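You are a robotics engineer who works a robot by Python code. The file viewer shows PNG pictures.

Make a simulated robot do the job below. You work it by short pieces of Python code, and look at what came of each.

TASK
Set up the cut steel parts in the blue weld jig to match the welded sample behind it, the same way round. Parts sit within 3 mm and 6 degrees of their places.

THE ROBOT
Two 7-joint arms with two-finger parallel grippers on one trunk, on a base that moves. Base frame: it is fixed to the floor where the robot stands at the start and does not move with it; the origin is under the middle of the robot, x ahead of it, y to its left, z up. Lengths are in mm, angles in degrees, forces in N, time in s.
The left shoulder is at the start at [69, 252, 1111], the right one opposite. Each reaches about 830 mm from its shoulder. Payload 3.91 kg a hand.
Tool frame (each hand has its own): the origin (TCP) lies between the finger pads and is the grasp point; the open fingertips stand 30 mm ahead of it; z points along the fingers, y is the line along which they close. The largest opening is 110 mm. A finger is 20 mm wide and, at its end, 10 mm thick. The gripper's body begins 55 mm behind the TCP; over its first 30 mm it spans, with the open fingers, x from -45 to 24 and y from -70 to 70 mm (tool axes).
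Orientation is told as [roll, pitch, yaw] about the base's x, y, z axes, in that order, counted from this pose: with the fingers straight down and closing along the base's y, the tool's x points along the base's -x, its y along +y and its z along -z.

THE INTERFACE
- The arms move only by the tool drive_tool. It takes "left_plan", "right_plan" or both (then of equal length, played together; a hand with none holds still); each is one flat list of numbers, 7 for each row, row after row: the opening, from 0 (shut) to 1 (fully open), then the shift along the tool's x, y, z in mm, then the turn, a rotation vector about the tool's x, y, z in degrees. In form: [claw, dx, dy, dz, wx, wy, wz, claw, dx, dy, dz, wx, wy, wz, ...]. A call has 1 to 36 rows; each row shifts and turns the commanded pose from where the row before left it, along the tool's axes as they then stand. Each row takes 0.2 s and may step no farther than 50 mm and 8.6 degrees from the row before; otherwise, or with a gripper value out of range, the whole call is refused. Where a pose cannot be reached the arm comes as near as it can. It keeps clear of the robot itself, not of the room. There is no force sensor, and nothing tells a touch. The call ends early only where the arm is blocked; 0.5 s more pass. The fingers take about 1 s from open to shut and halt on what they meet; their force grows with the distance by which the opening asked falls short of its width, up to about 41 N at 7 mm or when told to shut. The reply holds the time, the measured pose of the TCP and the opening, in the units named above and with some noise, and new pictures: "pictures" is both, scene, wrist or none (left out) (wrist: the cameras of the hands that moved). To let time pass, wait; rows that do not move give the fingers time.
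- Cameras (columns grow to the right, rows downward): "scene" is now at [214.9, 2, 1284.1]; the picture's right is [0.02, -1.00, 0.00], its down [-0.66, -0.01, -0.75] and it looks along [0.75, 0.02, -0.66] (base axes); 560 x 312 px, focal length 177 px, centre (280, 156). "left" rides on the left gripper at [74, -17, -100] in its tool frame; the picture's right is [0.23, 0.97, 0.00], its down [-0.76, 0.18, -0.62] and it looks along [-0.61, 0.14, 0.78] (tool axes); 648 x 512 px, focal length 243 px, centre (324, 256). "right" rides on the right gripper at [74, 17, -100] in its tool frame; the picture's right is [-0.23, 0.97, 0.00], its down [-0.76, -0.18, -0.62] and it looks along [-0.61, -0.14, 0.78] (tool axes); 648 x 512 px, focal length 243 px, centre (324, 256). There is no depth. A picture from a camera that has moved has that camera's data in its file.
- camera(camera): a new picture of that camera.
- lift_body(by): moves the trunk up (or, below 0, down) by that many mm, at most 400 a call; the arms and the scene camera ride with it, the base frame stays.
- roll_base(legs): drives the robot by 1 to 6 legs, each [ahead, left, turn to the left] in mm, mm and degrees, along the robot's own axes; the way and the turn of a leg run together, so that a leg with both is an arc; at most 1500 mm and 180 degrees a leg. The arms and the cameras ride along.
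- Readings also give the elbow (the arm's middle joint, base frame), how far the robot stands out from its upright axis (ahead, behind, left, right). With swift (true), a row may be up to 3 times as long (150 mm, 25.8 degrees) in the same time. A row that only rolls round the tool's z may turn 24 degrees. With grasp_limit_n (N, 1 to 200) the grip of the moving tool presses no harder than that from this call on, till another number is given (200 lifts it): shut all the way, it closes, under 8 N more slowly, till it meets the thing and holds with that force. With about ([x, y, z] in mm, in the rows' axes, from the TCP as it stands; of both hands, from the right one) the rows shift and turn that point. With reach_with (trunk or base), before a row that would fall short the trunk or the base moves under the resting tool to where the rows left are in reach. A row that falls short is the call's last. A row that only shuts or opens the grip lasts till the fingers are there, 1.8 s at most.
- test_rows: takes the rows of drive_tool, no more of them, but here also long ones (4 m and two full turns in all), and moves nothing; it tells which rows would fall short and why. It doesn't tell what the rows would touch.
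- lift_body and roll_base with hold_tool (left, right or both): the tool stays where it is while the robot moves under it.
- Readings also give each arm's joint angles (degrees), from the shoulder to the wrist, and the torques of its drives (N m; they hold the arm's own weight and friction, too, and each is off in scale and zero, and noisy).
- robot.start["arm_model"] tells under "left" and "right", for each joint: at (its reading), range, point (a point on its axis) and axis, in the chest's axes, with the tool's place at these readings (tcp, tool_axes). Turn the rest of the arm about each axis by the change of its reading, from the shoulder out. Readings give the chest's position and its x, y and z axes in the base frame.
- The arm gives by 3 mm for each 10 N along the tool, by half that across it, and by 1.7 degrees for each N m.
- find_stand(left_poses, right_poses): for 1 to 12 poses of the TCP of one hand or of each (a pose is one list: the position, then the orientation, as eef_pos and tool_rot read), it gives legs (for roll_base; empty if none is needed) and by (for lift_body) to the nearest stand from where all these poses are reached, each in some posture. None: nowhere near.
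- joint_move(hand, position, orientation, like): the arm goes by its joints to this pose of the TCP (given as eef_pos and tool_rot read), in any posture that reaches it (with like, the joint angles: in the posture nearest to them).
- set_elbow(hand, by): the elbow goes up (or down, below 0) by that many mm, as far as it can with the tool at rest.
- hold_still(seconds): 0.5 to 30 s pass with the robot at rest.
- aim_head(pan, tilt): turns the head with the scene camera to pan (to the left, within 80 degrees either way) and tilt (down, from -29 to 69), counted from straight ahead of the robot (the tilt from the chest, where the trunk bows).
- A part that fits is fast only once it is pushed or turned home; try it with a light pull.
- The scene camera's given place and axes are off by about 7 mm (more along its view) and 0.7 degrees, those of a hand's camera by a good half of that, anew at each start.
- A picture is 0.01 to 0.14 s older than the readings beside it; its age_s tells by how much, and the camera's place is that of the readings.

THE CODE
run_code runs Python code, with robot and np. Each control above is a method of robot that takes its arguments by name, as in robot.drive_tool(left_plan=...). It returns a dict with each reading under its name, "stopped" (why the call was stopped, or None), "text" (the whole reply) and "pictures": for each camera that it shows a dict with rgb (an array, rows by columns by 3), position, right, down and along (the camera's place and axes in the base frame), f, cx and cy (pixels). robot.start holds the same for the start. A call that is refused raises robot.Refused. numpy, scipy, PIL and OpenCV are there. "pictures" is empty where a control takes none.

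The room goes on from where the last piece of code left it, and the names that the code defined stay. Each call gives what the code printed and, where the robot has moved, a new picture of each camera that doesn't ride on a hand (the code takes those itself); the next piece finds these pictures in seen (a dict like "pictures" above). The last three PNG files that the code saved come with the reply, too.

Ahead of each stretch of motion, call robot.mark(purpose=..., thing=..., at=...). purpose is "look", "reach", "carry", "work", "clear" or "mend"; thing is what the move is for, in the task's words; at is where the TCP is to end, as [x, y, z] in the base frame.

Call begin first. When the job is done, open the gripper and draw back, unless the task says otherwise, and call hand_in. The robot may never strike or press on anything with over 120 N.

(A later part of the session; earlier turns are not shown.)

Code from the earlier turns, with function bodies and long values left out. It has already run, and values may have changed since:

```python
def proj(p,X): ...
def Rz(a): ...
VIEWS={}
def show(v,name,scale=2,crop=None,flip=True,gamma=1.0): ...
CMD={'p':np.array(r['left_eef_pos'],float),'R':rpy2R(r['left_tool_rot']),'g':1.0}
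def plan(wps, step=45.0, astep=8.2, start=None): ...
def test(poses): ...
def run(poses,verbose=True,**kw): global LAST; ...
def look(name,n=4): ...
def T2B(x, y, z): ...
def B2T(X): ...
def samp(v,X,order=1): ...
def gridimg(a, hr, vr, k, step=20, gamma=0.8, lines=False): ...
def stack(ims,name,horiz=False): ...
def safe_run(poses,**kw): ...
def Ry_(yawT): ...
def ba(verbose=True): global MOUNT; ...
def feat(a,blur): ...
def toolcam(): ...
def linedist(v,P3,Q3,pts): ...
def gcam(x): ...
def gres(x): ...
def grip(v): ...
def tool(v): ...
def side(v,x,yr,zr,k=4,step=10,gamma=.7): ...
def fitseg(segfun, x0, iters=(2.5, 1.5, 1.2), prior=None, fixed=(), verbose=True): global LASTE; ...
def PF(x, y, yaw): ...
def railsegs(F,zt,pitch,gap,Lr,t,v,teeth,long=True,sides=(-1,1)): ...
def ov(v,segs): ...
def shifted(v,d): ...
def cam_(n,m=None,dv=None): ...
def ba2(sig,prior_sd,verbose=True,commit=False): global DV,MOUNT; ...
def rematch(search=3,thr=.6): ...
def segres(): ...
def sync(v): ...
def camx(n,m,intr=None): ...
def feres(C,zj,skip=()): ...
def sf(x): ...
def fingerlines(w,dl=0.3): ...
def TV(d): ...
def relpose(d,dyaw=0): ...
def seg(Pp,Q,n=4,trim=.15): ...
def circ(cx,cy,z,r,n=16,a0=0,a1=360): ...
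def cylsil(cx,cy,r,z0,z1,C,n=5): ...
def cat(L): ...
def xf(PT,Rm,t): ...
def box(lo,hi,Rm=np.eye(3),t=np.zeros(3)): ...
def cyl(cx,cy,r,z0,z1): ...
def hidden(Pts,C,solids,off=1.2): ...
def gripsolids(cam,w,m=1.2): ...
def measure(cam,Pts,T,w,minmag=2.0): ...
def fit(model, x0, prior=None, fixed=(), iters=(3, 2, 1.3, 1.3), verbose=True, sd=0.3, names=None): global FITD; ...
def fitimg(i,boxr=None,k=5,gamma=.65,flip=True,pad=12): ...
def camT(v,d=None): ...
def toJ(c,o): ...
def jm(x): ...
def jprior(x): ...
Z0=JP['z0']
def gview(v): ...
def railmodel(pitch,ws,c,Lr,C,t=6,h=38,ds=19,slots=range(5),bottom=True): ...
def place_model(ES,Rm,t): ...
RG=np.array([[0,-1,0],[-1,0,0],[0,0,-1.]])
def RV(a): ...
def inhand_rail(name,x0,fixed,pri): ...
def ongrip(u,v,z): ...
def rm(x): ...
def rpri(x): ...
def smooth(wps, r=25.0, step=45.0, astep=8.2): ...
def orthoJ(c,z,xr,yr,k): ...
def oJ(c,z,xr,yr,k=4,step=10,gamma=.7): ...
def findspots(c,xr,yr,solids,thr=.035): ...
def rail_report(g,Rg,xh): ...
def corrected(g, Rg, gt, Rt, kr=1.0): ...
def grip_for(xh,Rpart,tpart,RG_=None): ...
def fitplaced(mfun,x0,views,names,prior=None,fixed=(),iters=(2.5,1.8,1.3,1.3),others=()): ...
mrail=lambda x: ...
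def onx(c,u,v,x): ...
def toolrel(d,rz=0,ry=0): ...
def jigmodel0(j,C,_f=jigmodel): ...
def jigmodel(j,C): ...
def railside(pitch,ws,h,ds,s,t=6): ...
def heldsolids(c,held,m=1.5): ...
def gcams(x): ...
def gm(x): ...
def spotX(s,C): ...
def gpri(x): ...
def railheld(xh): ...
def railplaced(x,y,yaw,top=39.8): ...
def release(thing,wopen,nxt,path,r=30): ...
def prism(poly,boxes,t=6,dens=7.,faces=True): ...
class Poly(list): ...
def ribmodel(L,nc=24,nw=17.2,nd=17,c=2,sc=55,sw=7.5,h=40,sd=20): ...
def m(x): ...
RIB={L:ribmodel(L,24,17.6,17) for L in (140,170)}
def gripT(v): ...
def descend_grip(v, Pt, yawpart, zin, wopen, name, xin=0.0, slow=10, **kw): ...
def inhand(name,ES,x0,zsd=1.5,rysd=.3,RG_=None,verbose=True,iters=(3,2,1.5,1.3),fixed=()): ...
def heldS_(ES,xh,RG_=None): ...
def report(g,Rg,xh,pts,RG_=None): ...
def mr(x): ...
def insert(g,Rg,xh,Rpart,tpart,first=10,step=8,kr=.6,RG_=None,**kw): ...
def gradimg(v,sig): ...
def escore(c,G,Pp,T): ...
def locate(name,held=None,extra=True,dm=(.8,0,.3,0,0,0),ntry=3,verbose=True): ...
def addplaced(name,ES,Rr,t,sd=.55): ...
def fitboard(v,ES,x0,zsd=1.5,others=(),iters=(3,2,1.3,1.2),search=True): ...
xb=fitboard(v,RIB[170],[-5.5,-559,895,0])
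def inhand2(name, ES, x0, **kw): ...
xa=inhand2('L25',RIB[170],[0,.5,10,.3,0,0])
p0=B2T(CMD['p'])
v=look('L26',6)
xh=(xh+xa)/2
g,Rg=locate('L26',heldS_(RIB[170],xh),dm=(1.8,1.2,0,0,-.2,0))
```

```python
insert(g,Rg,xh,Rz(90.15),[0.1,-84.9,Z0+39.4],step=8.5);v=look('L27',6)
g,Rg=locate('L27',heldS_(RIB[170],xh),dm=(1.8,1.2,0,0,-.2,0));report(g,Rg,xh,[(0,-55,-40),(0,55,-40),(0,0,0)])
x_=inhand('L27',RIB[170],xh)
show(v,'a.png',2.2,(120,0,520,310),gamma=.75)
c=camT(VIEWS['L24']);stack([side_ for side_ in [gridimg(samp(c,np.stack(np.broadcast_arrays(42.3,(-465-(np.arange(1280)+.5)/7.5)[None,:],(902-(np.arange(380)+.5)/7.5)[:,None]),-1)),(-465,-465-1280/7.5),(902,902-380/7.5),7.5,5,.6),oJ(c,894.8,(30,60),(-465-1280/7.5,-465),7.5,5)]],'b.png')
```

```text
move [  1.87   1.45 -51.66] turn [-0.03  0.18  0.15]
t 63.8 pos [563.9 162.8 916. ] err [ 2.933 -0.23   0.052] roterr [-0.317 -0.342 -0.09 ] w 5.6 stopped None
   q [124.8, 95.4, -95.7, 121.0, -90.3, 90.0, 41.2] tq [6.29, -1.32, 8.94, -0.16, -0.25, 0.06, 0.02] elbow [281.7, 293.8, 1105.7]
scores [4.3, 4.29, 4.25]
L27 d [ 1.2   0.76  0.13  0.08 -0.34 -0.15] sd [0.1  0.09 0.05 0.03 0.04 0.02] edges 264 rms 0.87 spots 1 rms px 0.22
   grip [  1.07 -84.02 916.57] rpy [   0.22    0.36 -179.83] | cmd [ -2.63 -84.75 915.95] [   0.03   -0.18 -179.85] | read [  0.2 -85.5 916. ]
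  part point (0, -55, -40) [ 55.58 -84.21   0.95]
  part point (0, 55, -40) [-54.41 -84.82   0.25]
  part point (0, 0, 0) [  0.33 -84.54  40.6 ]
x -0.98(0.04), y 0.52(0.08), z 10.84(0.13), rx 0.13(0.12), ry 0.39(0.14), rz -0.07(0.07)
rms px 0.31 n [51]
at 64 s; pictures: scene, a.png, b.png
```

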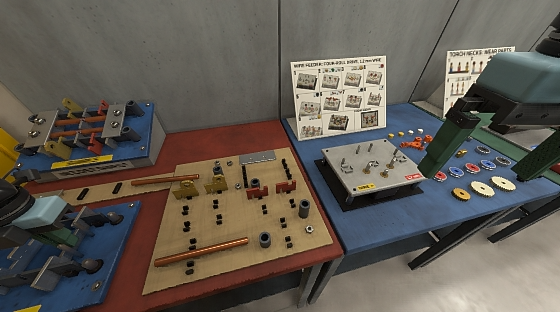

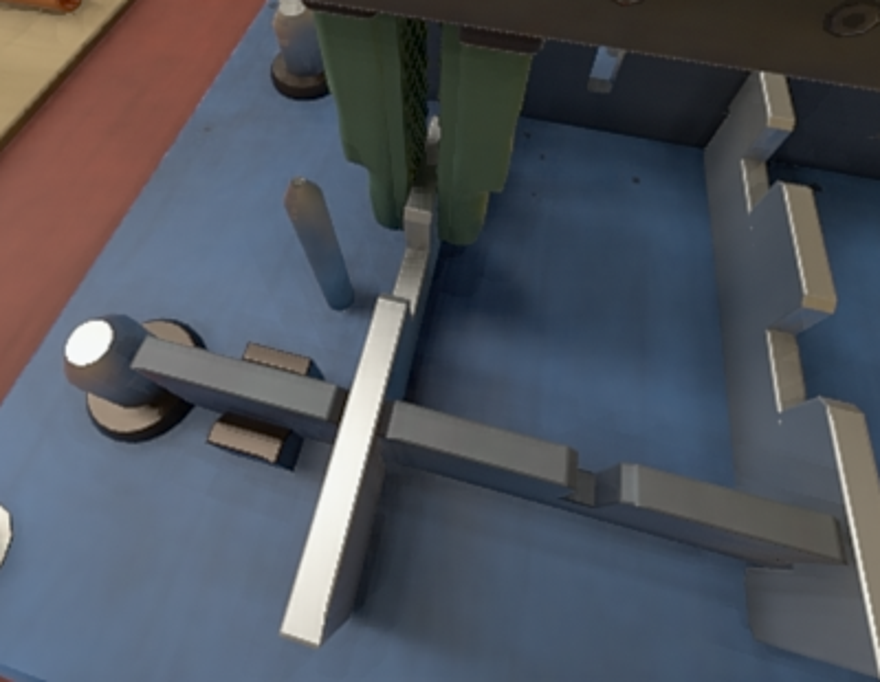

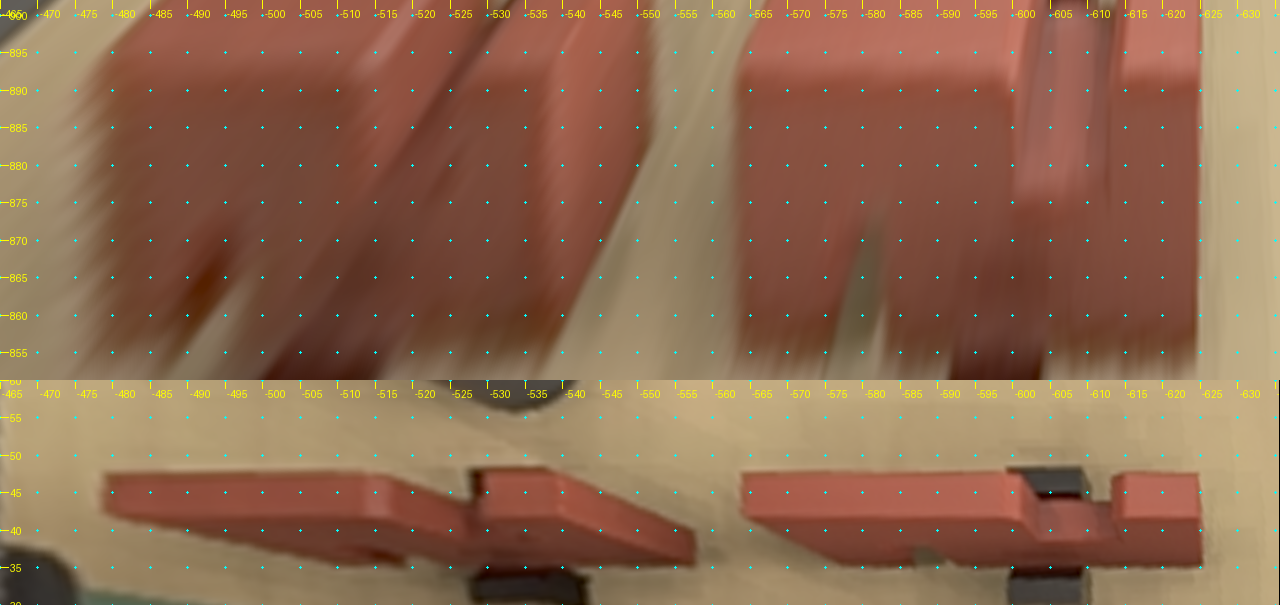

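```python
addplaced('ribR',RIB[170],Rz(90.2),[.3,-84.6,Z0+39.8])
def slotpts(h=40,sw=7.5,c=2,sd=20): return [(sw/2+c,-h),(sw/2,-h+c),(sw/2,-h+sd),(-sw/2,-h+sd),(-sw/2,-h+c),(-sw/2-c,-h)]
def slotboxes(ai,ao,ztop,h=40,sw=7.5,c=2,sd=20): return [(ao,ai,-h+sd,ztop),(sw/2,ai,-h+c,-19),(sw/2+c,ai,-h,-19),(ao,-sw/2,-h+c,-19),(ao,-sw/2-c,-h,-19)]
def hookmodel(ai=16,ao=-45,n0=-21.5,n1=-33.5,nd=17,c=1.5):
    P=Poly([(ao,0),(n1-c,0),(n1,-c),(n1,-nd),(n0,-nd),(n0,-c),(n0+c,0),(ai,0),(ai,-40)]+slotpts()+[(ao,-40)]);P.cnt=[3,0,3,2,3,0,6,5,2,0,3,1,3,0,5,5]
    return prism(P,slotboxes(ai,ao,-nd+.3)+[(ao,n1,-nd-1,-c),(ao,n1-c,-c-1,0),(n0,ai,-nd-1,-c),(n0+c,ai,-c-1,0)])
def lugmodel(ai=16,ao=-45,st=-11.5,ht=26,ca=8,cz=9,hr=7,hz=13):
    P=Poly([(ao,ht-cz),(ao+ca,ht),(st-ca,ht),(st,ht-cz),(st,0),(ai,0),(ai,-40)]+slotpts()+[(ao,-40)]);P.cnt=[3,4,3,3,5,5,2,0,3,1,3,0,5,6]
    E,S=prism(P,slotboxes(ai,ao,0)+[(ao,st,-1,ht-cz),(ao+ca,st-ca,0,ht),(ao+ca/2,st-ca/2,0,ht-cz/2)])
    a=np.radians(np.arange(12)*30+15);hc=(ao+st)/2
    H=[(np.stack([np.full(12,s*3.),hc+hr*np.cos(a),hz+hr*np.sin(a)],1),np.stack([0*a,-np.sin(a),np.cos(a)],1)) for s in (-1,1)]
    return cat([E]+H),S
def multi(shape,s0,snames,items,others=()):
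    # items: (view, x,y,z) one free place each
    cams=[camT(VIEWS[i[0]]) for i in items];gs=[gripsolids(c,VIEWS[i[0]]['w'],.6)+list(others) for c,i in zip(cams,items)];ns=len(s0);P0=[]
    for c,i,g_ in zip(cams,items,gs):
        E,S=place_model(shape(*s0),np.eye(3),np.array(i[1:],float));uv=proj(c,E[0]);ok=~hidden(E[0],c['position'],S+g_)&(uv[:,1]>8);G=gradimg(VIEWS[i[0]],.9)
        s,d=max((escore(c,G,E[0][ok]+[dx,dy,0],E[1][ok]),(dx,dy,0)) for dx in np.arange(-3,3.1,.5) for dy in np.arange(-3,3.1,.5));P0.append(np.r_[np.array(i[1:])+d,0])
    P0=np.array(P0)
    def m(x):
        ES=shape(*x[:ns]);out=[]
        for k,c in enumerate(cams):
            q=x[ns+4*k:ns+4*k+4];E,S=place_model(ES,Rz(q[3]),q[:3]);out.append((c,E,S+gs[k]))
        return out
    x=fit(m,np.r_[s0,P0.ravel()],lambda x:np.r_[(x[:ns]-s0)/2,(x[ns+2::4]-P0[:,2])/.6,x[ns+3::4]/.3],names=snames,iters=(2.5,1.8,1.3,1.2));print(np.round(x[ns:].reshape(-1,4),2));return x
railbox=[box((19,-630,855),(26,-368,895))]
xk=multi(hookmodel,np.array([16,-45,-21.5,-33.5,17,1.5]),'ai ao n0 n1 nd c'.split(),[('L24',44.7,-580,894.8),('L24',44.7,-494.5,894.8),('L25',44.7,-580,894.8),('L5',44.5,-494.5,895.5),('L11',45,-494.5,895.5)])
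ims=[fitimg(0,None,5),fitimg(3,None,4),fitimg(4,None,5)]
xl=multi(lugmodel,np.array([16,-45,-11.5,26,8,9,7,13.]),'ai ao st ht ca cz hr hz'.split(),[('L16',95.5,-379,895.4),('L16',95.5,-294,895.4),('L4',94.5,-379,895.5),('L20',95,-379,894.6),('L21',95,-379,894.6)])
stack(ims,'a.png',True);stack([fitimg(0,None,4),fitimg(2,None,5),fitimg(3,None,4)],'b.png',True)
```

```text
ai 15.96(0.07), ao -45.11(0.09), n0 -21.06(0.06), n1 -33.45(0.08), nd 16.27(0.13), c 1.79(0.04)
rms px 0.29 n [85, 75, 83, 44, 74]
[[  44.82 -579.72  894.76   -0.  ]
 [  45.12 -493.66  893.86    0.05]
 [  44.61 -579.48  895.73   -0.01]
 [  43.61 -494.52  895.36   -0.16]
 [  44.77 -494.1   895.06   -0.46]]
ai 15.96(0.07), ao -44.87(0.08), st -11.14(0.05), ht 26.83(0.08), ca 7.93(0.04), cz 9.05(0.08), hr 6.70(0.03), hz 12.79(0.08)
rms px 0.31 n [84, 89, 97, 95, 77]
[[  95.44 -379.38  896.1     0.03]
 [  95.57 -293.87  895.45    0.07]
 [  94.07 -379.83  894.91    0.07]
 [  94.65 -379.34  894.46    0.09]
 [  93.76 -380.46  895.01    0.1 ]]
at 64 s; pictures: a.png, b.png
```

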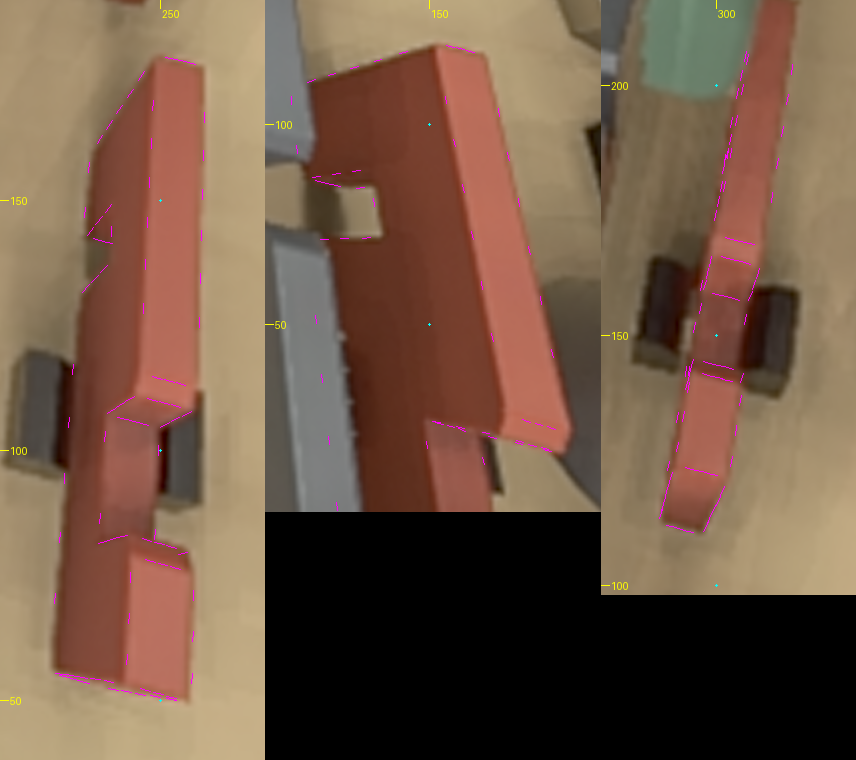

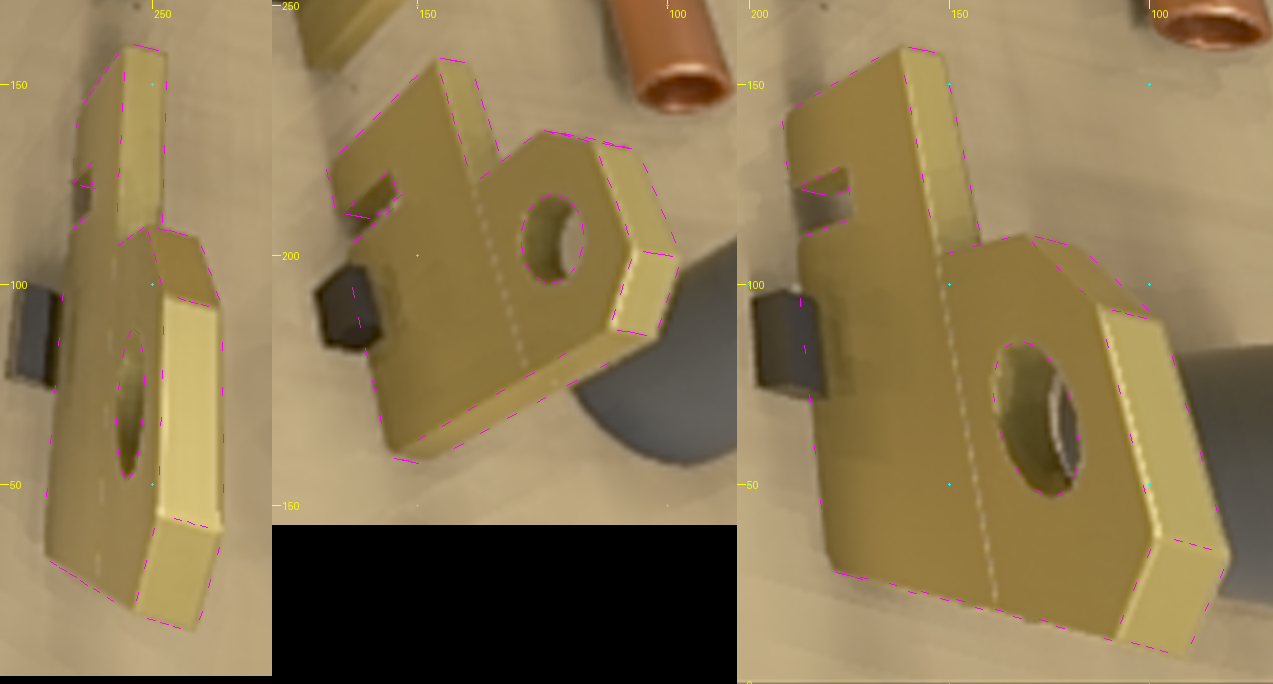

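```python
HOOK=hookmodel(16,-45.1,-21.1,-33.4,16.3,1.8);LUG=lugmodel(16,-44.9,-11.1,26.8,8,9,6.7,12.8)
p0=B2T(CMD['p'])
release('second long rib',18,'first yellow lug',[(T2B(p0[0],p0[1],988),None,20,30),(T2B(85,-290,988),Ry_(97),20),(T2B(92.5,-316,965),Ry_(90.2),20,25)])
v=look('L28',6)
xb=fitboard(v,LUG,[95,-293.9,895,0]);fitimg(0,(150,0,520,300),3).save('a.png')
```

```text
t 67.8 pos [697.6 -47.8 966.6] err [ 0.79  -0.889  1.6  ] roterr [-0.197 -0.037 -0.245] w 19.4 stopped None
   q [129.1, 52.7, -95.3, 103.3, -83.4, 91.1, -24.3] tq [16.07, -1.37, 9.12, -1.34, -0.1, 0.04, 0.09] elbow [498.3, 189.2, 1147.0]
search (np.float64(-1.5), np.float64(0.0), -2) 3.48
x 93.80(0.06), y -294.04(0.16), z 893.25(0.39), yaw -0.12(0.09), tilt 0.05(0.08)
rms px 0.31 n [89]
at 68 s; pictures: scene, a.png
```

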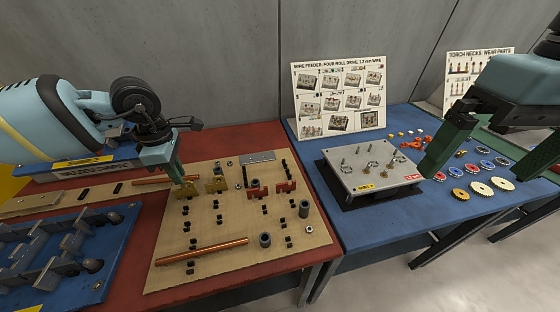

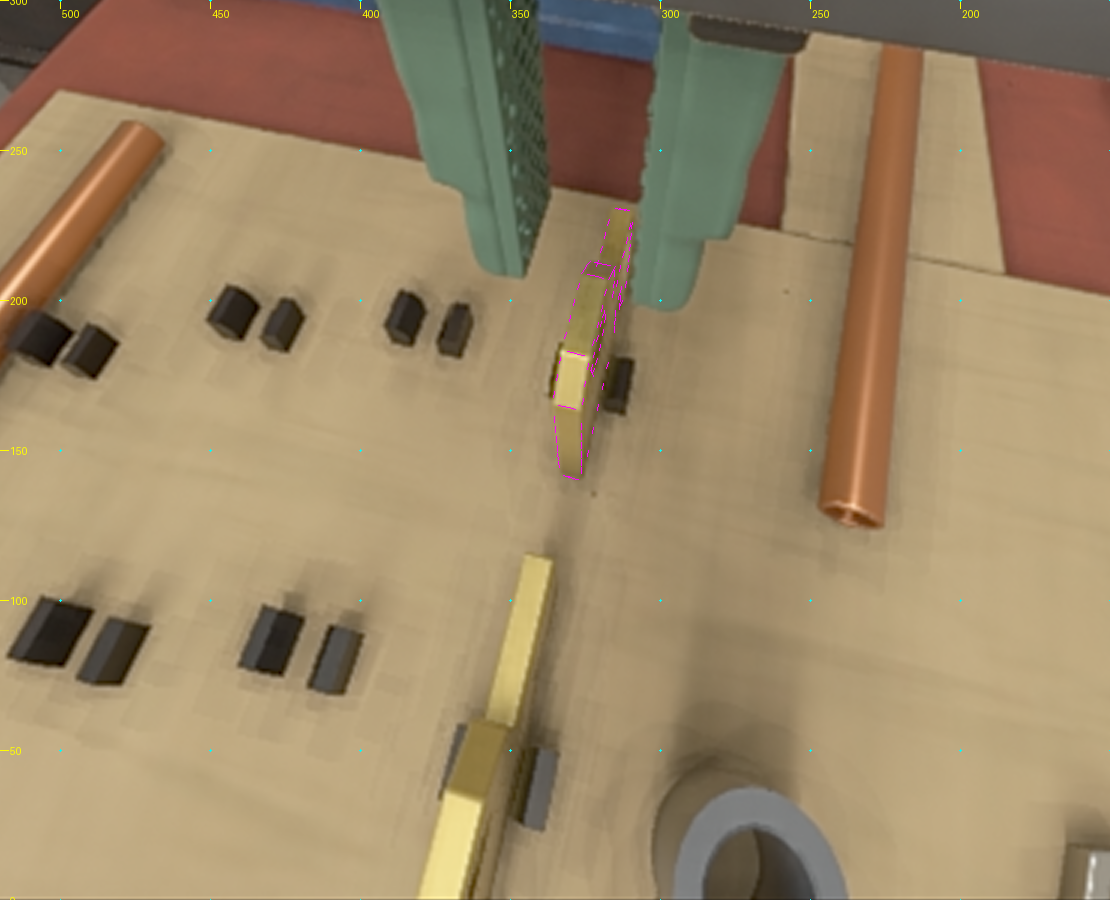

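```python
def both(ES,dy): 
    B=place_model(ES,np.eye(3),np.array([0,dy,0.]));return cat([ES[0],B[0]]),ES[1]+B[1]
xb=fitboard(VIEWS['L28'],both(LUG,-85.5),[93.8,-294,894,0])
v=descend_grip(VIEWS['L28'],xb[:3],90+xb[3],18,16,'L29',xin=-22,slow=12)
assert 4.8<v['w']<6.5
xa=inhand2('L29',both(LUG,-85.5),[-22,.5,18,.3,0,0],rysd=.2);fitimg(0,(290,0,420,270),4).save('a.png')
xh=inhand('L29',LUG,xa,zsd=.5,rysd=.2)
```

```text
search (np.float64(-0.5), np.float64(0.0), -1) 3.62
x 93.73(0.04), y -294.06(0.04), z 893.26(0.16), yaw 0.11(0.03), tilt 0.04(0.08)
rms px 0.37 n [148]
part in grip [-22.38  -0.68  73.59] move [  1.03   0.41 -55.59] dyaw -0.01
t 69.7 pos [699.4 -48.2 911.3] err [ 1.657 -1.88   1.893] roterr [-0.197 -0.037 -0.237] w 6.0 stopped None
   q [124.0, 52.6, -98.4, 103.3, -87.9, 84.9, -24.2] tq [15.87, -1.19, 9.21, -0.9, -0.06, 0.1, 0.03] elbow [497.5, 184.3, 1125.9]
x -22.49(0.03), y 0.01(0.06), z 17.16(0.12), rx -0.07(0.06), ry -0.14(0.08), rz 0.71(0.04)
rms px 0.33 n [86]
x -22.58(0.16), y 0.34(0.13), z 17.18(0.33), rx 0.16(0.09), ry -0.27(0.11), rz 0.16(0.18)
rms px 0.29 n [38]
at 70 s; pictures: scene, a.png
```

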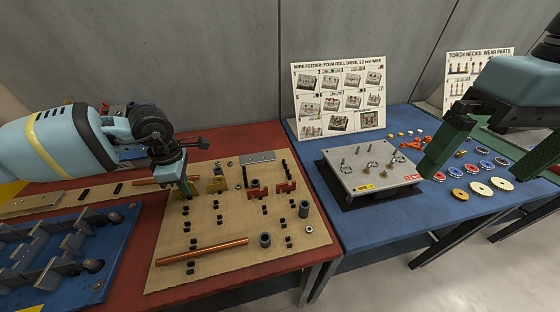

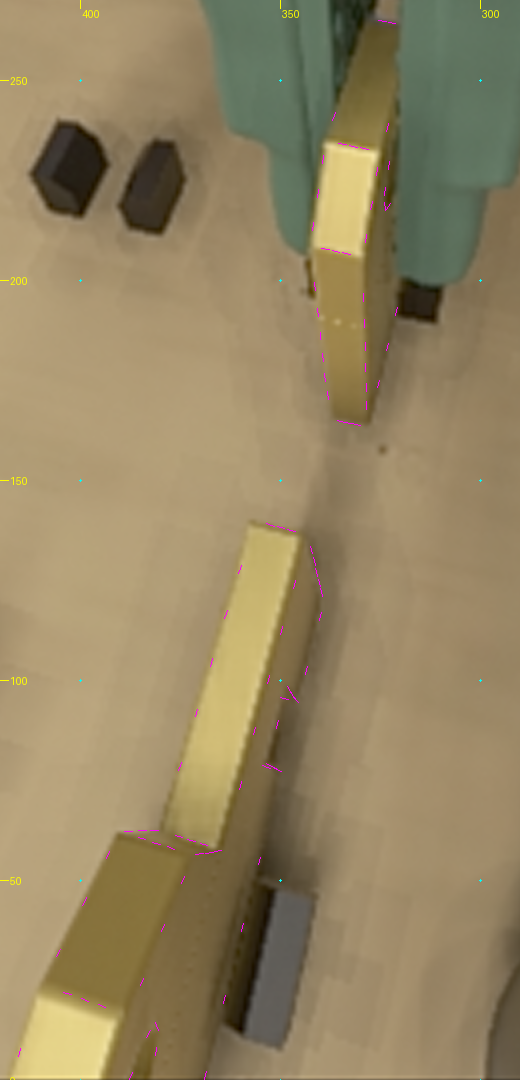

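```python
p0=B2T(CMD['p'])
robot.mark(purpose='carry',thing='first yellow lug',at=list(map(float,T2B(77.5,43,Z0+57))))
safe_run(smooth([(T2B(p0[0],p0[1],990),None,0,28),(T2B(76,0,990),Ry_(172),0),(T2B(73,42,Z0+50+57),Ry_(180),0,28)],r=30));v=look('L30',6)
x_=inhand('L30',LUG,xh,zsd=.5,rysd=.3);xh=(xh+x_)/2
g,Rg=locate('L30',heldS_(LUG,xh),dm=(1.8,1.2,0,0,-.2,0));report(g,Rg,xh,[(0,0,-40),(0,0,0)])
fitimg(0,(60,0,600,310),2.6).save('a.png')
```

```text
t 73.1 pos [613.9 299.  971. ] err [ 1.775 -2.475 -1.605] roterr [-0.375 -0.171 -0.245] w 6.0 stopped None
   q [128.4, 90.7, -90.8, 89.7, -89.8, 98.6, 14.2] tq [7.24, -3.32, 9.06, -0.2, -0.13, 0.26, 0.08] elbow [309.5, 292.2, 1116.4]
x -22.18(0.17), y 0.24(0.14), z 16.17(0.37), rx 0.14(0.10), ry -0.71(0.12), rz 0.14(0.18)
rms px 0.31 n [37]
scores [5.24, 5.24, 5.24]
L30 d [ 0.23  1.79  1.42 -0.06 -0.26 -0.04] sd [0.2  0.18 0.15 0.04 0.06 0.03] edges 381 rms 0.72 spots 0 rms px None
   grip [ 76.09  41.43 972.09] rpy [  0.45   0.14 179.86] | cmd [ 73.   42.  972.6] [  0.   0. 180.] | read [ 74.3  39.2 971. ]
  part point (0, 0, -40) [53.51 40.85 49.76]
  part point (0, 0, 0) [53.75 41.06 89.76]
at 73 s; pictures: scene, a.png
```

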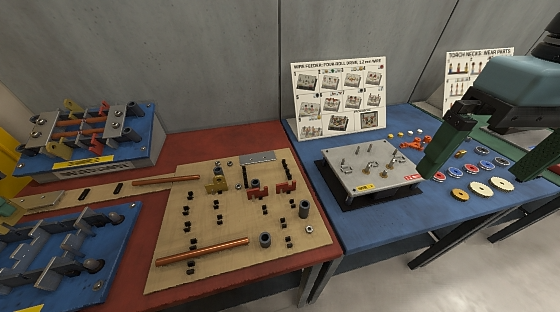

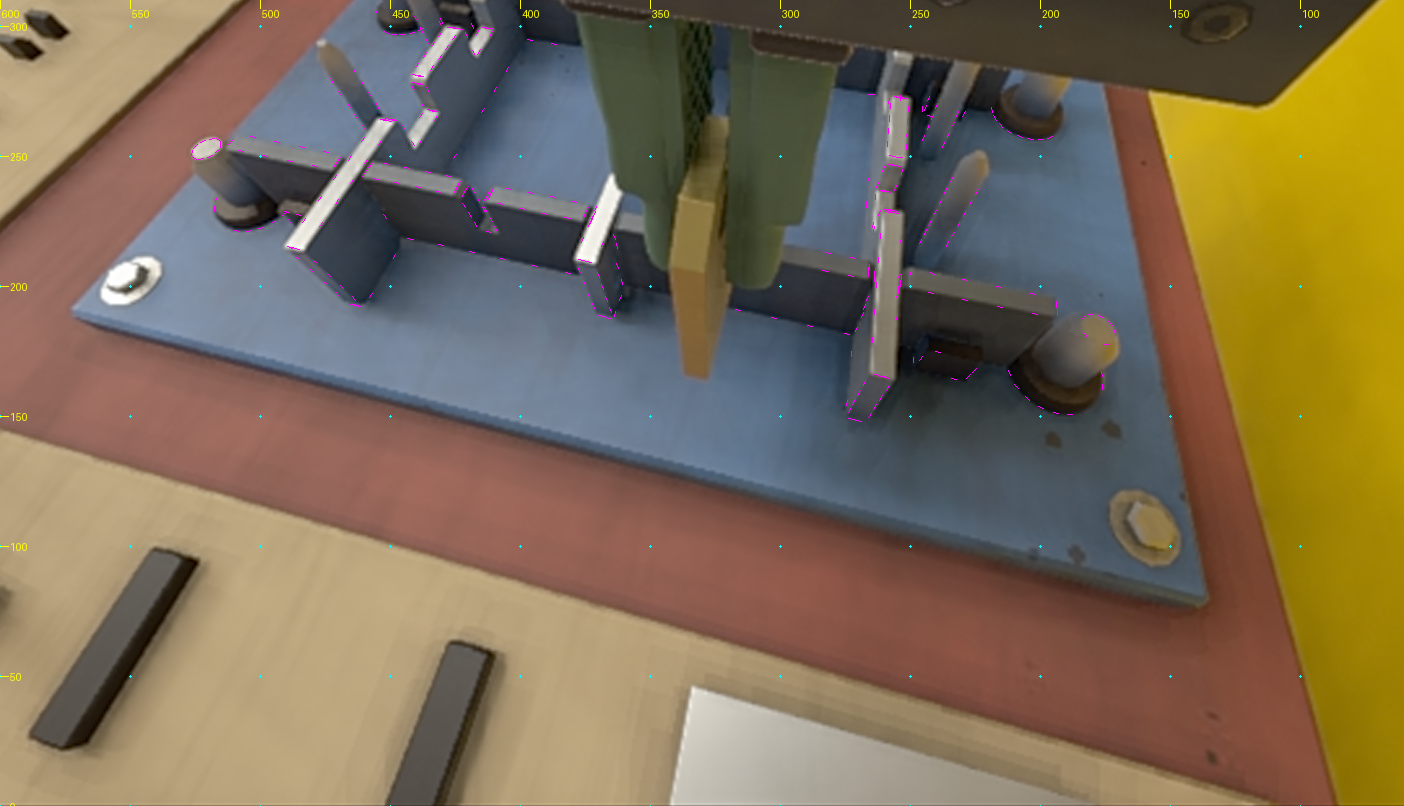

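```python
xh=np.array([-22.45,.35,17.0,.2,-.2,.1])
insert(g,Rg,xh,Rz(90),[55.15,43.15,Z0+39.4],step=8.5);v=look('L31',6)
g,Rg=locate('L31',heldS_(LUG,xh),dm=(1.2,1.2,0.5,0,-.2,0));report(g,Rg,xh,[(0,0,-40),(0,0,0)])
x_=inhand('L31',LUG,xh,zsd=.5)
show(v,'a.png',2.2,(120,0,520,310),gamma=.75)
```

```text
move [  1.46   2.16 -50.02] turn [ 0.15 -0.03  0.14]
t 74.6 pos [615.1 302.3 922.7] err [ 1.938 -1.565  0.117] roterr [-0.45  -0.049 -0.486] w 6.0 stopped None
   q [123.0, 91.1, -93.8, 89.5, -89.8, 90.4, 13.5] tq [7.59, -1.6, 9.5, -0.47, -0.12, -0.06, -0.02] elbow [307.2, 289.6, 1112.4]
scores [4.97, 4.97, 4.97]
L31 d [ 0.54  1.24  0.48  0.   -0.36 -0.02] sd [0.25 0.14 0.18 0.03 0.11 0.03] edges 257 rms 0.77 spots 0 rms px None
   grip [ 77.87  43.78 923.89] rpy [  0.34   0.1  179.74] | cmd [ 74.46  44.16 922.58] [  -0.15    0.03 -179.86] | read [ 76.1  42.3 922.7]
  part point (0, 0, -40) [55.37 43.33  1.25]
  part point (0, 0, 0) [55.45 43.43 41.25]
x -22.25(0.16), y 0.27(0.13), z 16.72(0.35), rx 0.16(0.09), ry -0.46(0.12), rz 0.11(0.18)
rms px 0.23 n [38]
at 75 s; pictures: scene, a.png
```

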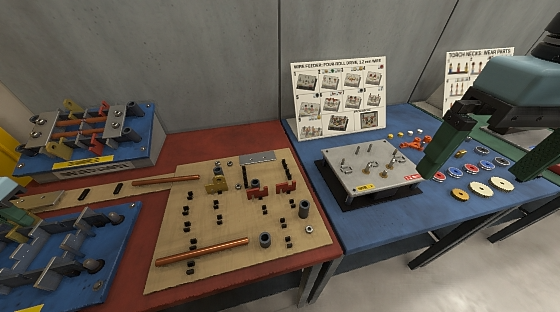

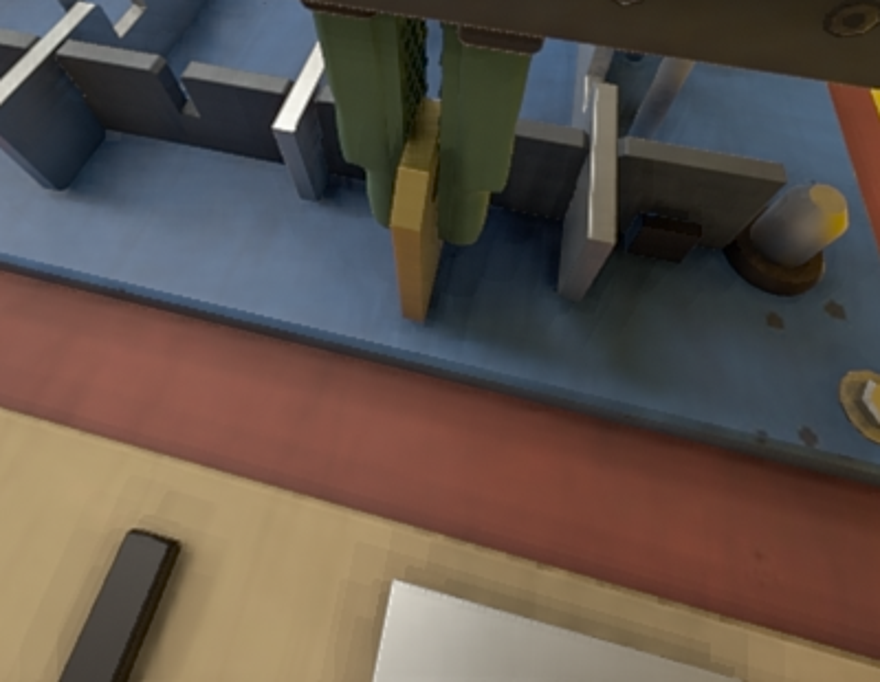

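```python
addplaced('lugF',LUG,Rz(90),[55.3,43.3,Z0+39.8],sd=.8)
p0=B2T(CMD['p'])
release('first yellow lug',18,'second yellow lug',[(T2B(p0[0],p0[1],988),None,20,30),(T2B(90,-370,988),Ry_(93),20),(T2B(92.5,-401.5,962),Ry_(90.2),20,25)])
v=look('L32',6)
xb=fitboard(v,LUG,[95,-379.5,894.5,0],zsd=.8);fitimg(0,(100,0,520,300),2.6).save('a.png')
test(plan([(T2B(-77,43,990),Ry_(0),0),(T2B(-77,43,922),Ry_(0),0)],step=100,astep=20))
```

```text
t 78.8 pos [ 711.8 -132.6  964.6] err [-0.656 -1.633  2.6  ] roterr [-0.061 -0.215 -0.244] w 19.5 stopped None
   q [123.6, 39.8, -88.9, 97.5, -86.1, 93.4, -16.9] tq [17.75, -0.13, 9.06, -0.9, -0.13, 0.03, 0.0] elbow [543.0, 127.9, 1134.6]
search (np.float64(-1.0), np.float64(1.5), -2) 3.56
x 94.10(0.05), y -378.00(0.16), z 892.56(0.38), yaw 0.04(0.09), tilt -0.02(0.09)
rms px 0.33 n [88]
every row is in reach
at 79 s; pictures: scene, a.png
```

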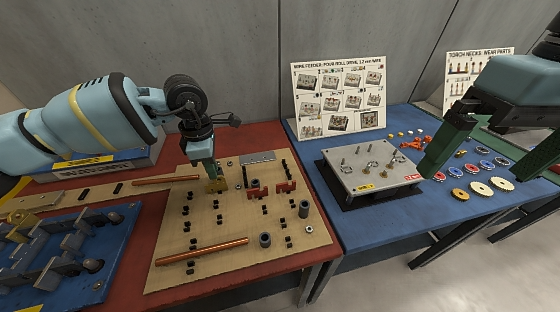

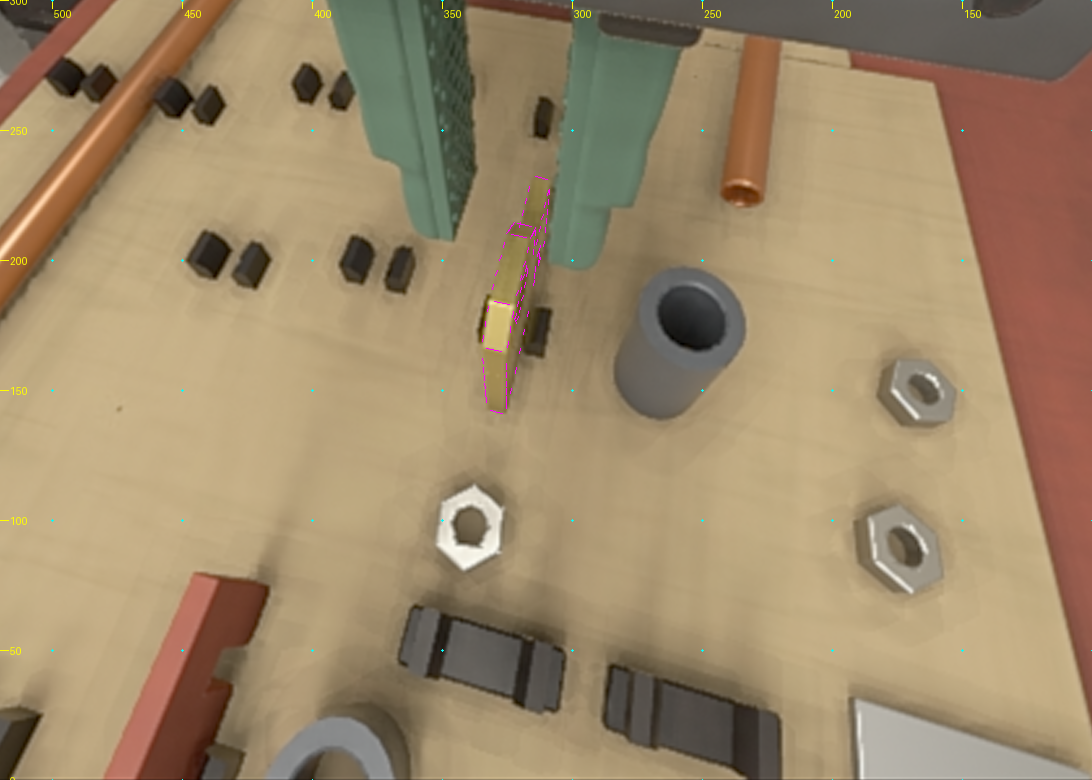

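```python
v=descend_grip(VIEWS['L32'],xb[:3],90+xb[3],18,16,'L33',xin=-22,slow=12)
assert 4.8<v['w']<6.5
xa=inhand2('L33',LUG,[-22,.35,18,.2,0,0.1],zsd=.8,rysd=.2)
p0=B2T(CMD['p'])
robot.mark(purpose='carry',thing='second yellow lug',at=list(map(float,T2B(-77,43,Z0+57))))
safe_run(smooth([(T2B(p0[0],p0[1],995),None,0,28),(T2B(-68,5,995),Ry_(8),0),(T2B(-81,42,Z0+50+58),Ry_(0),0,28)],r=30));v=look('L34',6)
x_=inhand('L34',LUG,xa,zsd=.5,rysd=.3);xh=(xa+x_)/2
g,Rg=locate('L34',heldS_(LUG,xh),dm=(0,0,0.5,0,0,0));report(g,Rg,xh,[(0,0,-40),(0,0,0)])
fitimg(0,(60,0,600,310),2.6).save('a.png')
```

```text
part in grip [-22.73  -1.26  71.9 ] move [  1.77   0.68 -53.9 ] dyaw -0.16
t 80.7 pos [ 714. -131.  909.] err [-0.069 -1.028  0.897] roterr [-0.062 -0.215 -0.087] w 5.7 stopped None
   q [118.2, 40.0, -91.0, 97.4, -90.8, 88.5, -17.2] tq [17.34, 0.05, 8.41, -1.06, -0.02, 0.15, -0.05] elbow [544.1, 128.9, 1110.3]
x -22.09(0.16), y 0.48(0.13), z 15.44(0.34), rx 0.28(0.09), ry -0.16(0.11), rz 0.08(0.18)
rms px 0.29 n [39]
t 84.3 pos [460.7 273.9 974.5] err [-0.026  0.607  0.895] roterr [-0.357 -0.27   0.055] w 5.7 stopped None
   q [124.2, 117.0, -84.1, 118.8, -86.7, 100.3, -162.6] tq [-0.43, -2.2, 9.01, -0.34, -0.03, 0.32, 0.04] elbow [157.7, 279.5, 1104.7]
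x -21.83(0.15), y 0.23(0.13), z 15.05(0.33), rx -0.03(0.09), ry -0.12(0.12), rz 0.30(0.18)
rms px 0.24 n [38]
scores [5.19, 5.19, 5.19]
L34 d [-1.48 -0.15  0.16  0.17  0.21  0.04] sd [0.18 0.14 0.11 0.03 0.05 0.02] edges 398 rms 0.78 spots 22 rms px 0.22
   grip [-80.25  42.88 974.55] rpy [-0.2  -0.11  0.16] | cmd [-81.   42.  973.6] [0. 0. 0.] | read [-80.9  42.6 974.5]
  part point (0, 0, -40) [-58.08  43.01  53.74]
  part point (0, 0, 0) [-58.26  43.24  93.74]
at 84 s; pictures: scene, a.png
```

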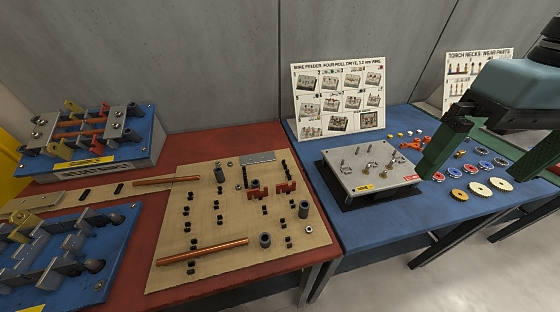

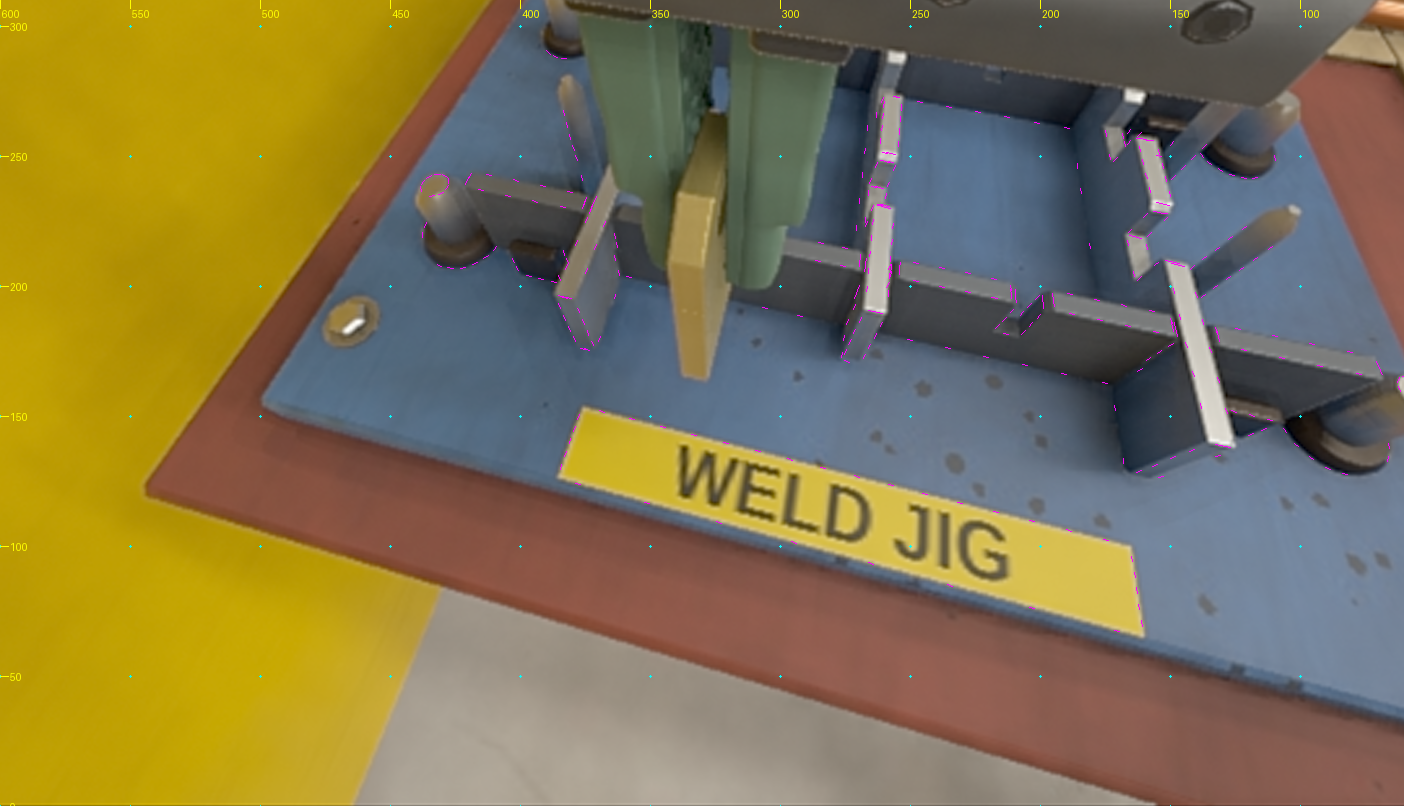

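```python
xh=np.array([-22.15,.35,15.6,.15,-.1,.15])
insert(g,Rg,xh,Rz(-90),[-54.66,42.9,Z0+38.8],first=12,step=8.5);v=look('L35',6)
g,Rg=locate('L35',heldS_(LUG,xh),dm=(-1,0,0.3,0.1,.1,0));report(g,Rg,xh,[(0,0,-40),(0,0,0)])
x_=inhand('L35',LUG,xh,zsd=.5)
show(v,'a.png',2.2,(120,0,520,310),gamma=.75)
```

```text
move [  3.45  -0.39 -54.54] turn [ 0.21  0.13 -0.  ]
t 86.5 pos [466.2 274.3 919.2] err [2.013 0.762 0.137] roterr [-0.088 -0.145 -0.442] w 5.7 stopped None
   q [123.3, 117.0, -93.2, 118.8, -91.4, 91.7, -163.1] tq [-0.67, -0.82, 8.23, 0.2, -0.09, 0.08, 0.02] elbow [157.8, 279.9, 1101.7]
scores [4.76, 4.76, 4.76]
L35 d [-2.45  0.23  0.87  0.05  0.01  0.04] sd [0.18 0.12 0.1  0.03 0.07 0.02] edges 247 rms 0.85 spots 18 rms px 0.26
   grip [-75.54  43.16 920.03] rpy [ 0.16 -0.09 -0.16] | cmd [-77.55  41.61 919.06] [ 0.21  0.13 -0.  ] | read [-75.4  42.  919.2]
  part point (0, 0, -40) [-53.22  43.49  -1.13]
  part point (0, 0, 0) [-53.36  43.49  38.87]
x -21.92(0.15), y 0.29(0.13), z 15.09(0.33), rx -0.08(0.09), ry -0.16(0.12), rz 0.24(0.18)
rms px 0.24 n [38]
at 87 s; pictures: scene, a.png
```

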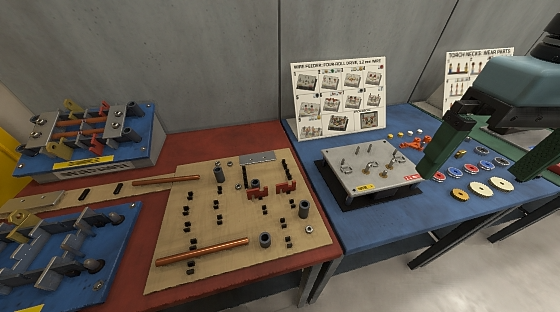

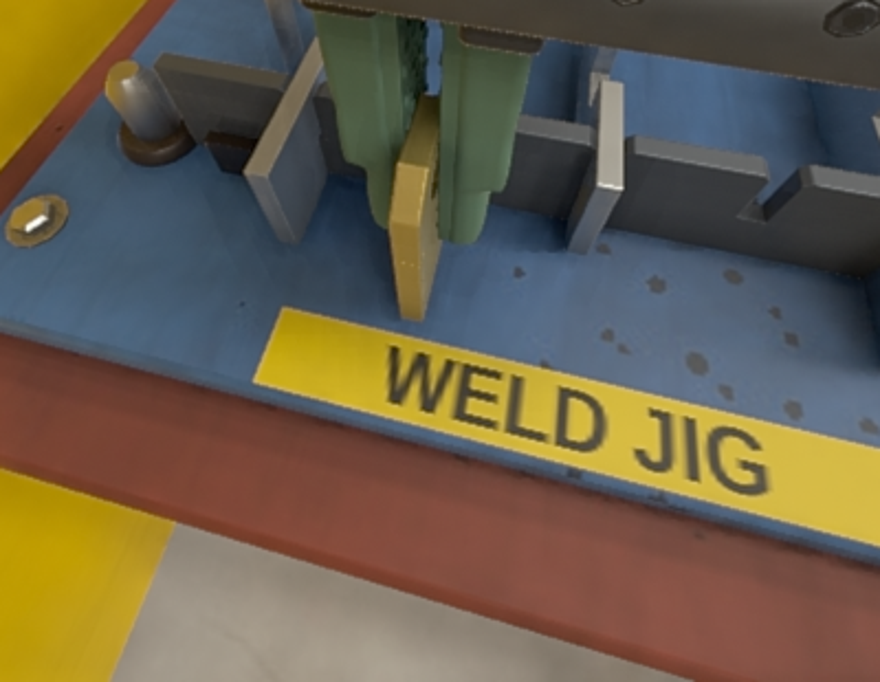

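```python
addplaced('lugN',LUG,Rz(-90),[-54,43.4,Z0+39.8],sd=.8)
p0=B2T(CMD['p'])
release('second yellow lug',18,'first red hook',[(T2B(p0[0],p0[1],988),None,18,30),(T2B(35,-460,985),Ry_(88),18),(T2B(42.3,-512,942),Ry_(90.2),17,30)])
v=look('L36',6)
xb=fitboard(v,both(HOOK,-85.6),[44.7,-494,894.8,0]);fitimg(0,(150,0,450,300),3).save('a.png')
oJ(camT(v),885,(30,100),(-540,-470),8,5).save('b.png')
```

```text
t 90.9 pos [ 679.8 -245.8  946.4] err [-3.526  2.987  4.4  ] roterr [-0.062 -0.215 -0.544] w 17.3 stopped None
   q [120.7, 24.6, -88.0, 95.8, -88.2, 92.5, -3.5] tq [17.82, 0.42, 8.96, -0.23, -0.11, -0.03, -0.12] elbow [578.6, 44.7, 1121.7]
search (np.float64(-0.5), np.float64(1.0), -1) 3.89
x 44.27(0.05), y -492.80(0.04), z 893.59(0.13), yaw -0.09(0.04), tilt 0.17(0.09)
rms px 0.3 n [107]
at 91 s; pictures: scene, a.png, b.png
```

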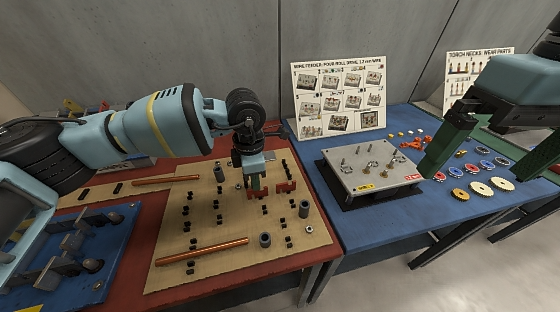

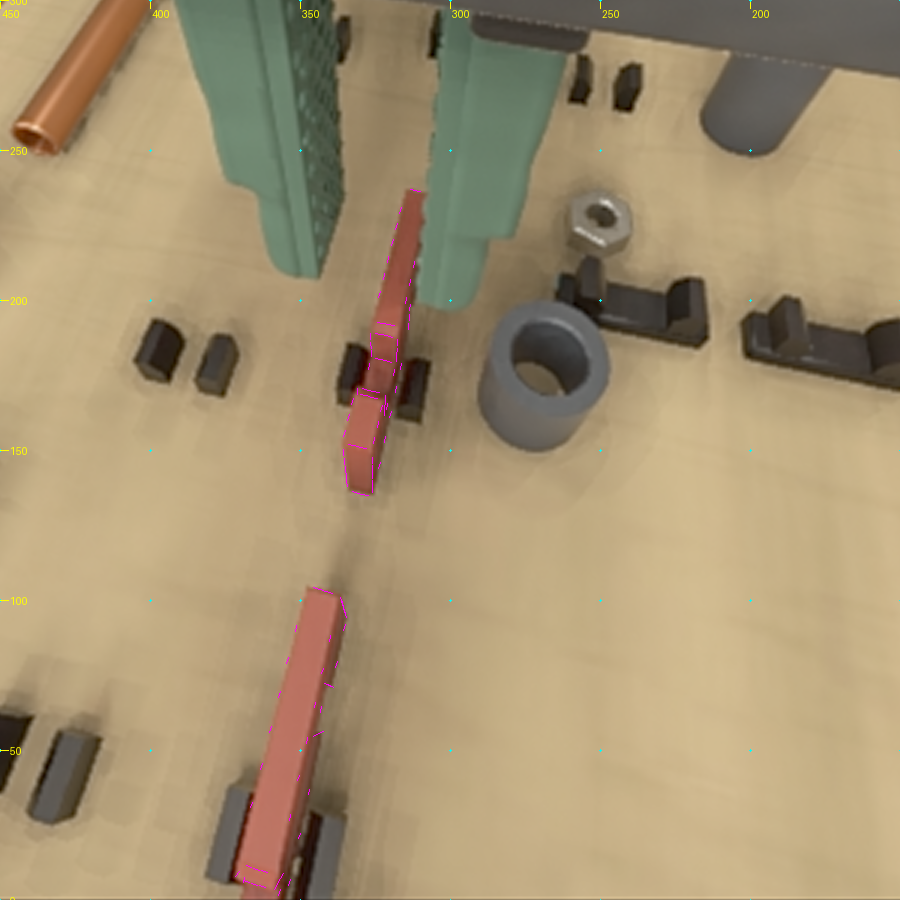

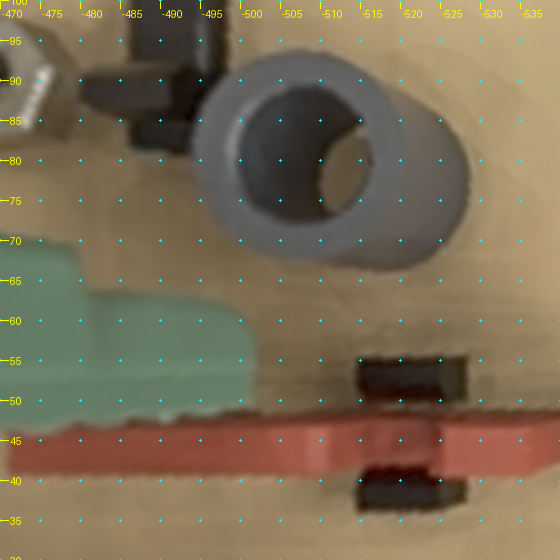

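```python
for n in ['L5','L6','L11','L12','L16','L17','L20','L21','L24','L25','L28','L29','L32','L33','L36']:
    v=VIEWS[n];g,Rg=gripT(v);print(n,'cam-cmd',np.round(g-B2T(v['cp']),1),'read-cmd',np.round(B2T(v['tcp'])-B2T(v['cp']),1))
print(VIEWS['L36']['cams'][:,:3]);print(LAST['text'])
```

```text
L5 cam-cmd [0.1 0.5 1.2] read-cmd [ 0.  -0.7  0.3]
L6 cam-cmd [1.8 0.8 1.8] read-cmd [0.1 0.3 1.2]
L11 cam-cmd [1.4 1.4 2.9] read-cmd [1.2 0.7 2.2]
L12 cam-cmd [0.6 2.  3.6] read-cmd [-0.7  0.   3.4]
L16 cam-cmd [3.6 0.4 3.2] read-cmd [ 1.6 -1.   3.4]
L17 cam-cmd [ 2.2 -0.2  2. ] read-cmd [ 1.  -0.2  1.1]
L20 cam-cmd [1.9 1.  1.3] read-cmd [0.6 0.1 0.8]
L21 cam-cmd [ 1.  -1.2  1.9] read-cmd [ 0.5 -1.1  1.4]
L24 cam-cmd [2.4 0.5 2. ] read-cmd [0.6 0.5 0.9]
L25 cam-cmd [1.  0.  3.3] read-cmd [-0.8  0.4  1.5]
L28 cam-cmd [ 0.6 -0.5  1.8] read-cmd [ 0.6 -1.   1.6]
L29 cam-cmd [ 2.2 -1.5  1.6] read-cmd [ 1.3 -2.2  1.9]
L32 cam-cmd [0.2 0.8 2.5] read-cmd [-0.9 -1.5  2.6]
L33 cam-cmd [1.5 0.2 1.6] read-cmd [-0.3 -1.   0.9]
L36 cam-cmd [-0.9  5.   3.7] read-cmd [-2.9  3.6  4.4]
[[ 711.7 -313.7 1045.7]
 [ 711.7 -313.7 1045.7]
 [ 711.7 -313.7 1045.7]
 [ 711.7 -313.7 1045.7]
 [ 711.7 -313.7 1045.7]
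 [ 711.7 -313.7 1045.7]]
clock: 90.9
left_eef_pos: [679.8, -245.8, 946.4]
left_tool_rot: [-0.2, 0.1, 100.2]
left_grip_width: 17.3
left_joint angles: [120.7, 24.6, -88.0, 95.8, -88.2, 92.5, -3.5]
left_joint torques: [17.82, 0.42, 8.96, -0.23, -0.11, -0.03, -0.12]
left_elbow: [578.6, 44.7, 1121.7]
right_eef_pos: [506.9, -548.5, 1155.8]
right_tool_rot: [0.0, -0.1, -4.9]
right_grip_width: 109.8
right_joint angles: [15.9, 138.7, 41.8, 119.1, -39.5, 82.6, -130.1]
right_joint torques: [8.89, 3.79, 5.88, -5.2, -0.09, -0.07, 0.1]
right_elbow: [275.0, -750.4, 1364.9]
left joints allow a turn about the tool's z of: [160.0, -170.0]
trunk travel left (down, up): [-376.0, 138.0]
robot x, y, heading: [165.5, -285.9, -4.8]
stands out: [571.0, 300.0, 426.0, 534.0]
chest position: [216.0, -287.3, 1119.3]
chest axes: [[0.8717, -0.0742, -0.4843], [0.0847, 0.9964, -0.0002], [0.4826, -0.0408, 0.8749]]
head pan, tilt: [1.2, 41.3]
at 91 s; pictures: none, as the robot has not moved
```

```python
safe_run(plan([(T2B(44.3-1.0,-492.8-18-1.5,927),Ry_(90.3),17,8)]));v=look('L37',6)
g,Rg=gripT(v);print(g-B2T(v['cp']))
xb=fitboard(v,both(HOOK,-85.6),[44.5,-493.5,894.3,0])
```

```text
t 91.7 pos [ 686.6 -247.8  930.3] err [2.236 1.099 3.3  ] roterr [-0.098 -0.019 -0.045] w 17.3 stopped None
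   q [119.3, 24.2, -88.7, 94.9, -89.6, 91.3, -3.6] tq [17.98, -0.71, 8.5, -0.66, -0.12, 0.07, 0.07] elbow [576.7, 44.1, 1114.8]
[1.674 1.476 3.258]
search (np.float64(0.0), np.float64(-0.5), -1) 3.63
x 44.56(0.04), y -494.15(0.03), z 893.41(0.11), yaw 0.03(0.03), tilt 0.12(0.08)
rms px 0.32 n [123]
at 92 s; pictures: scene
```

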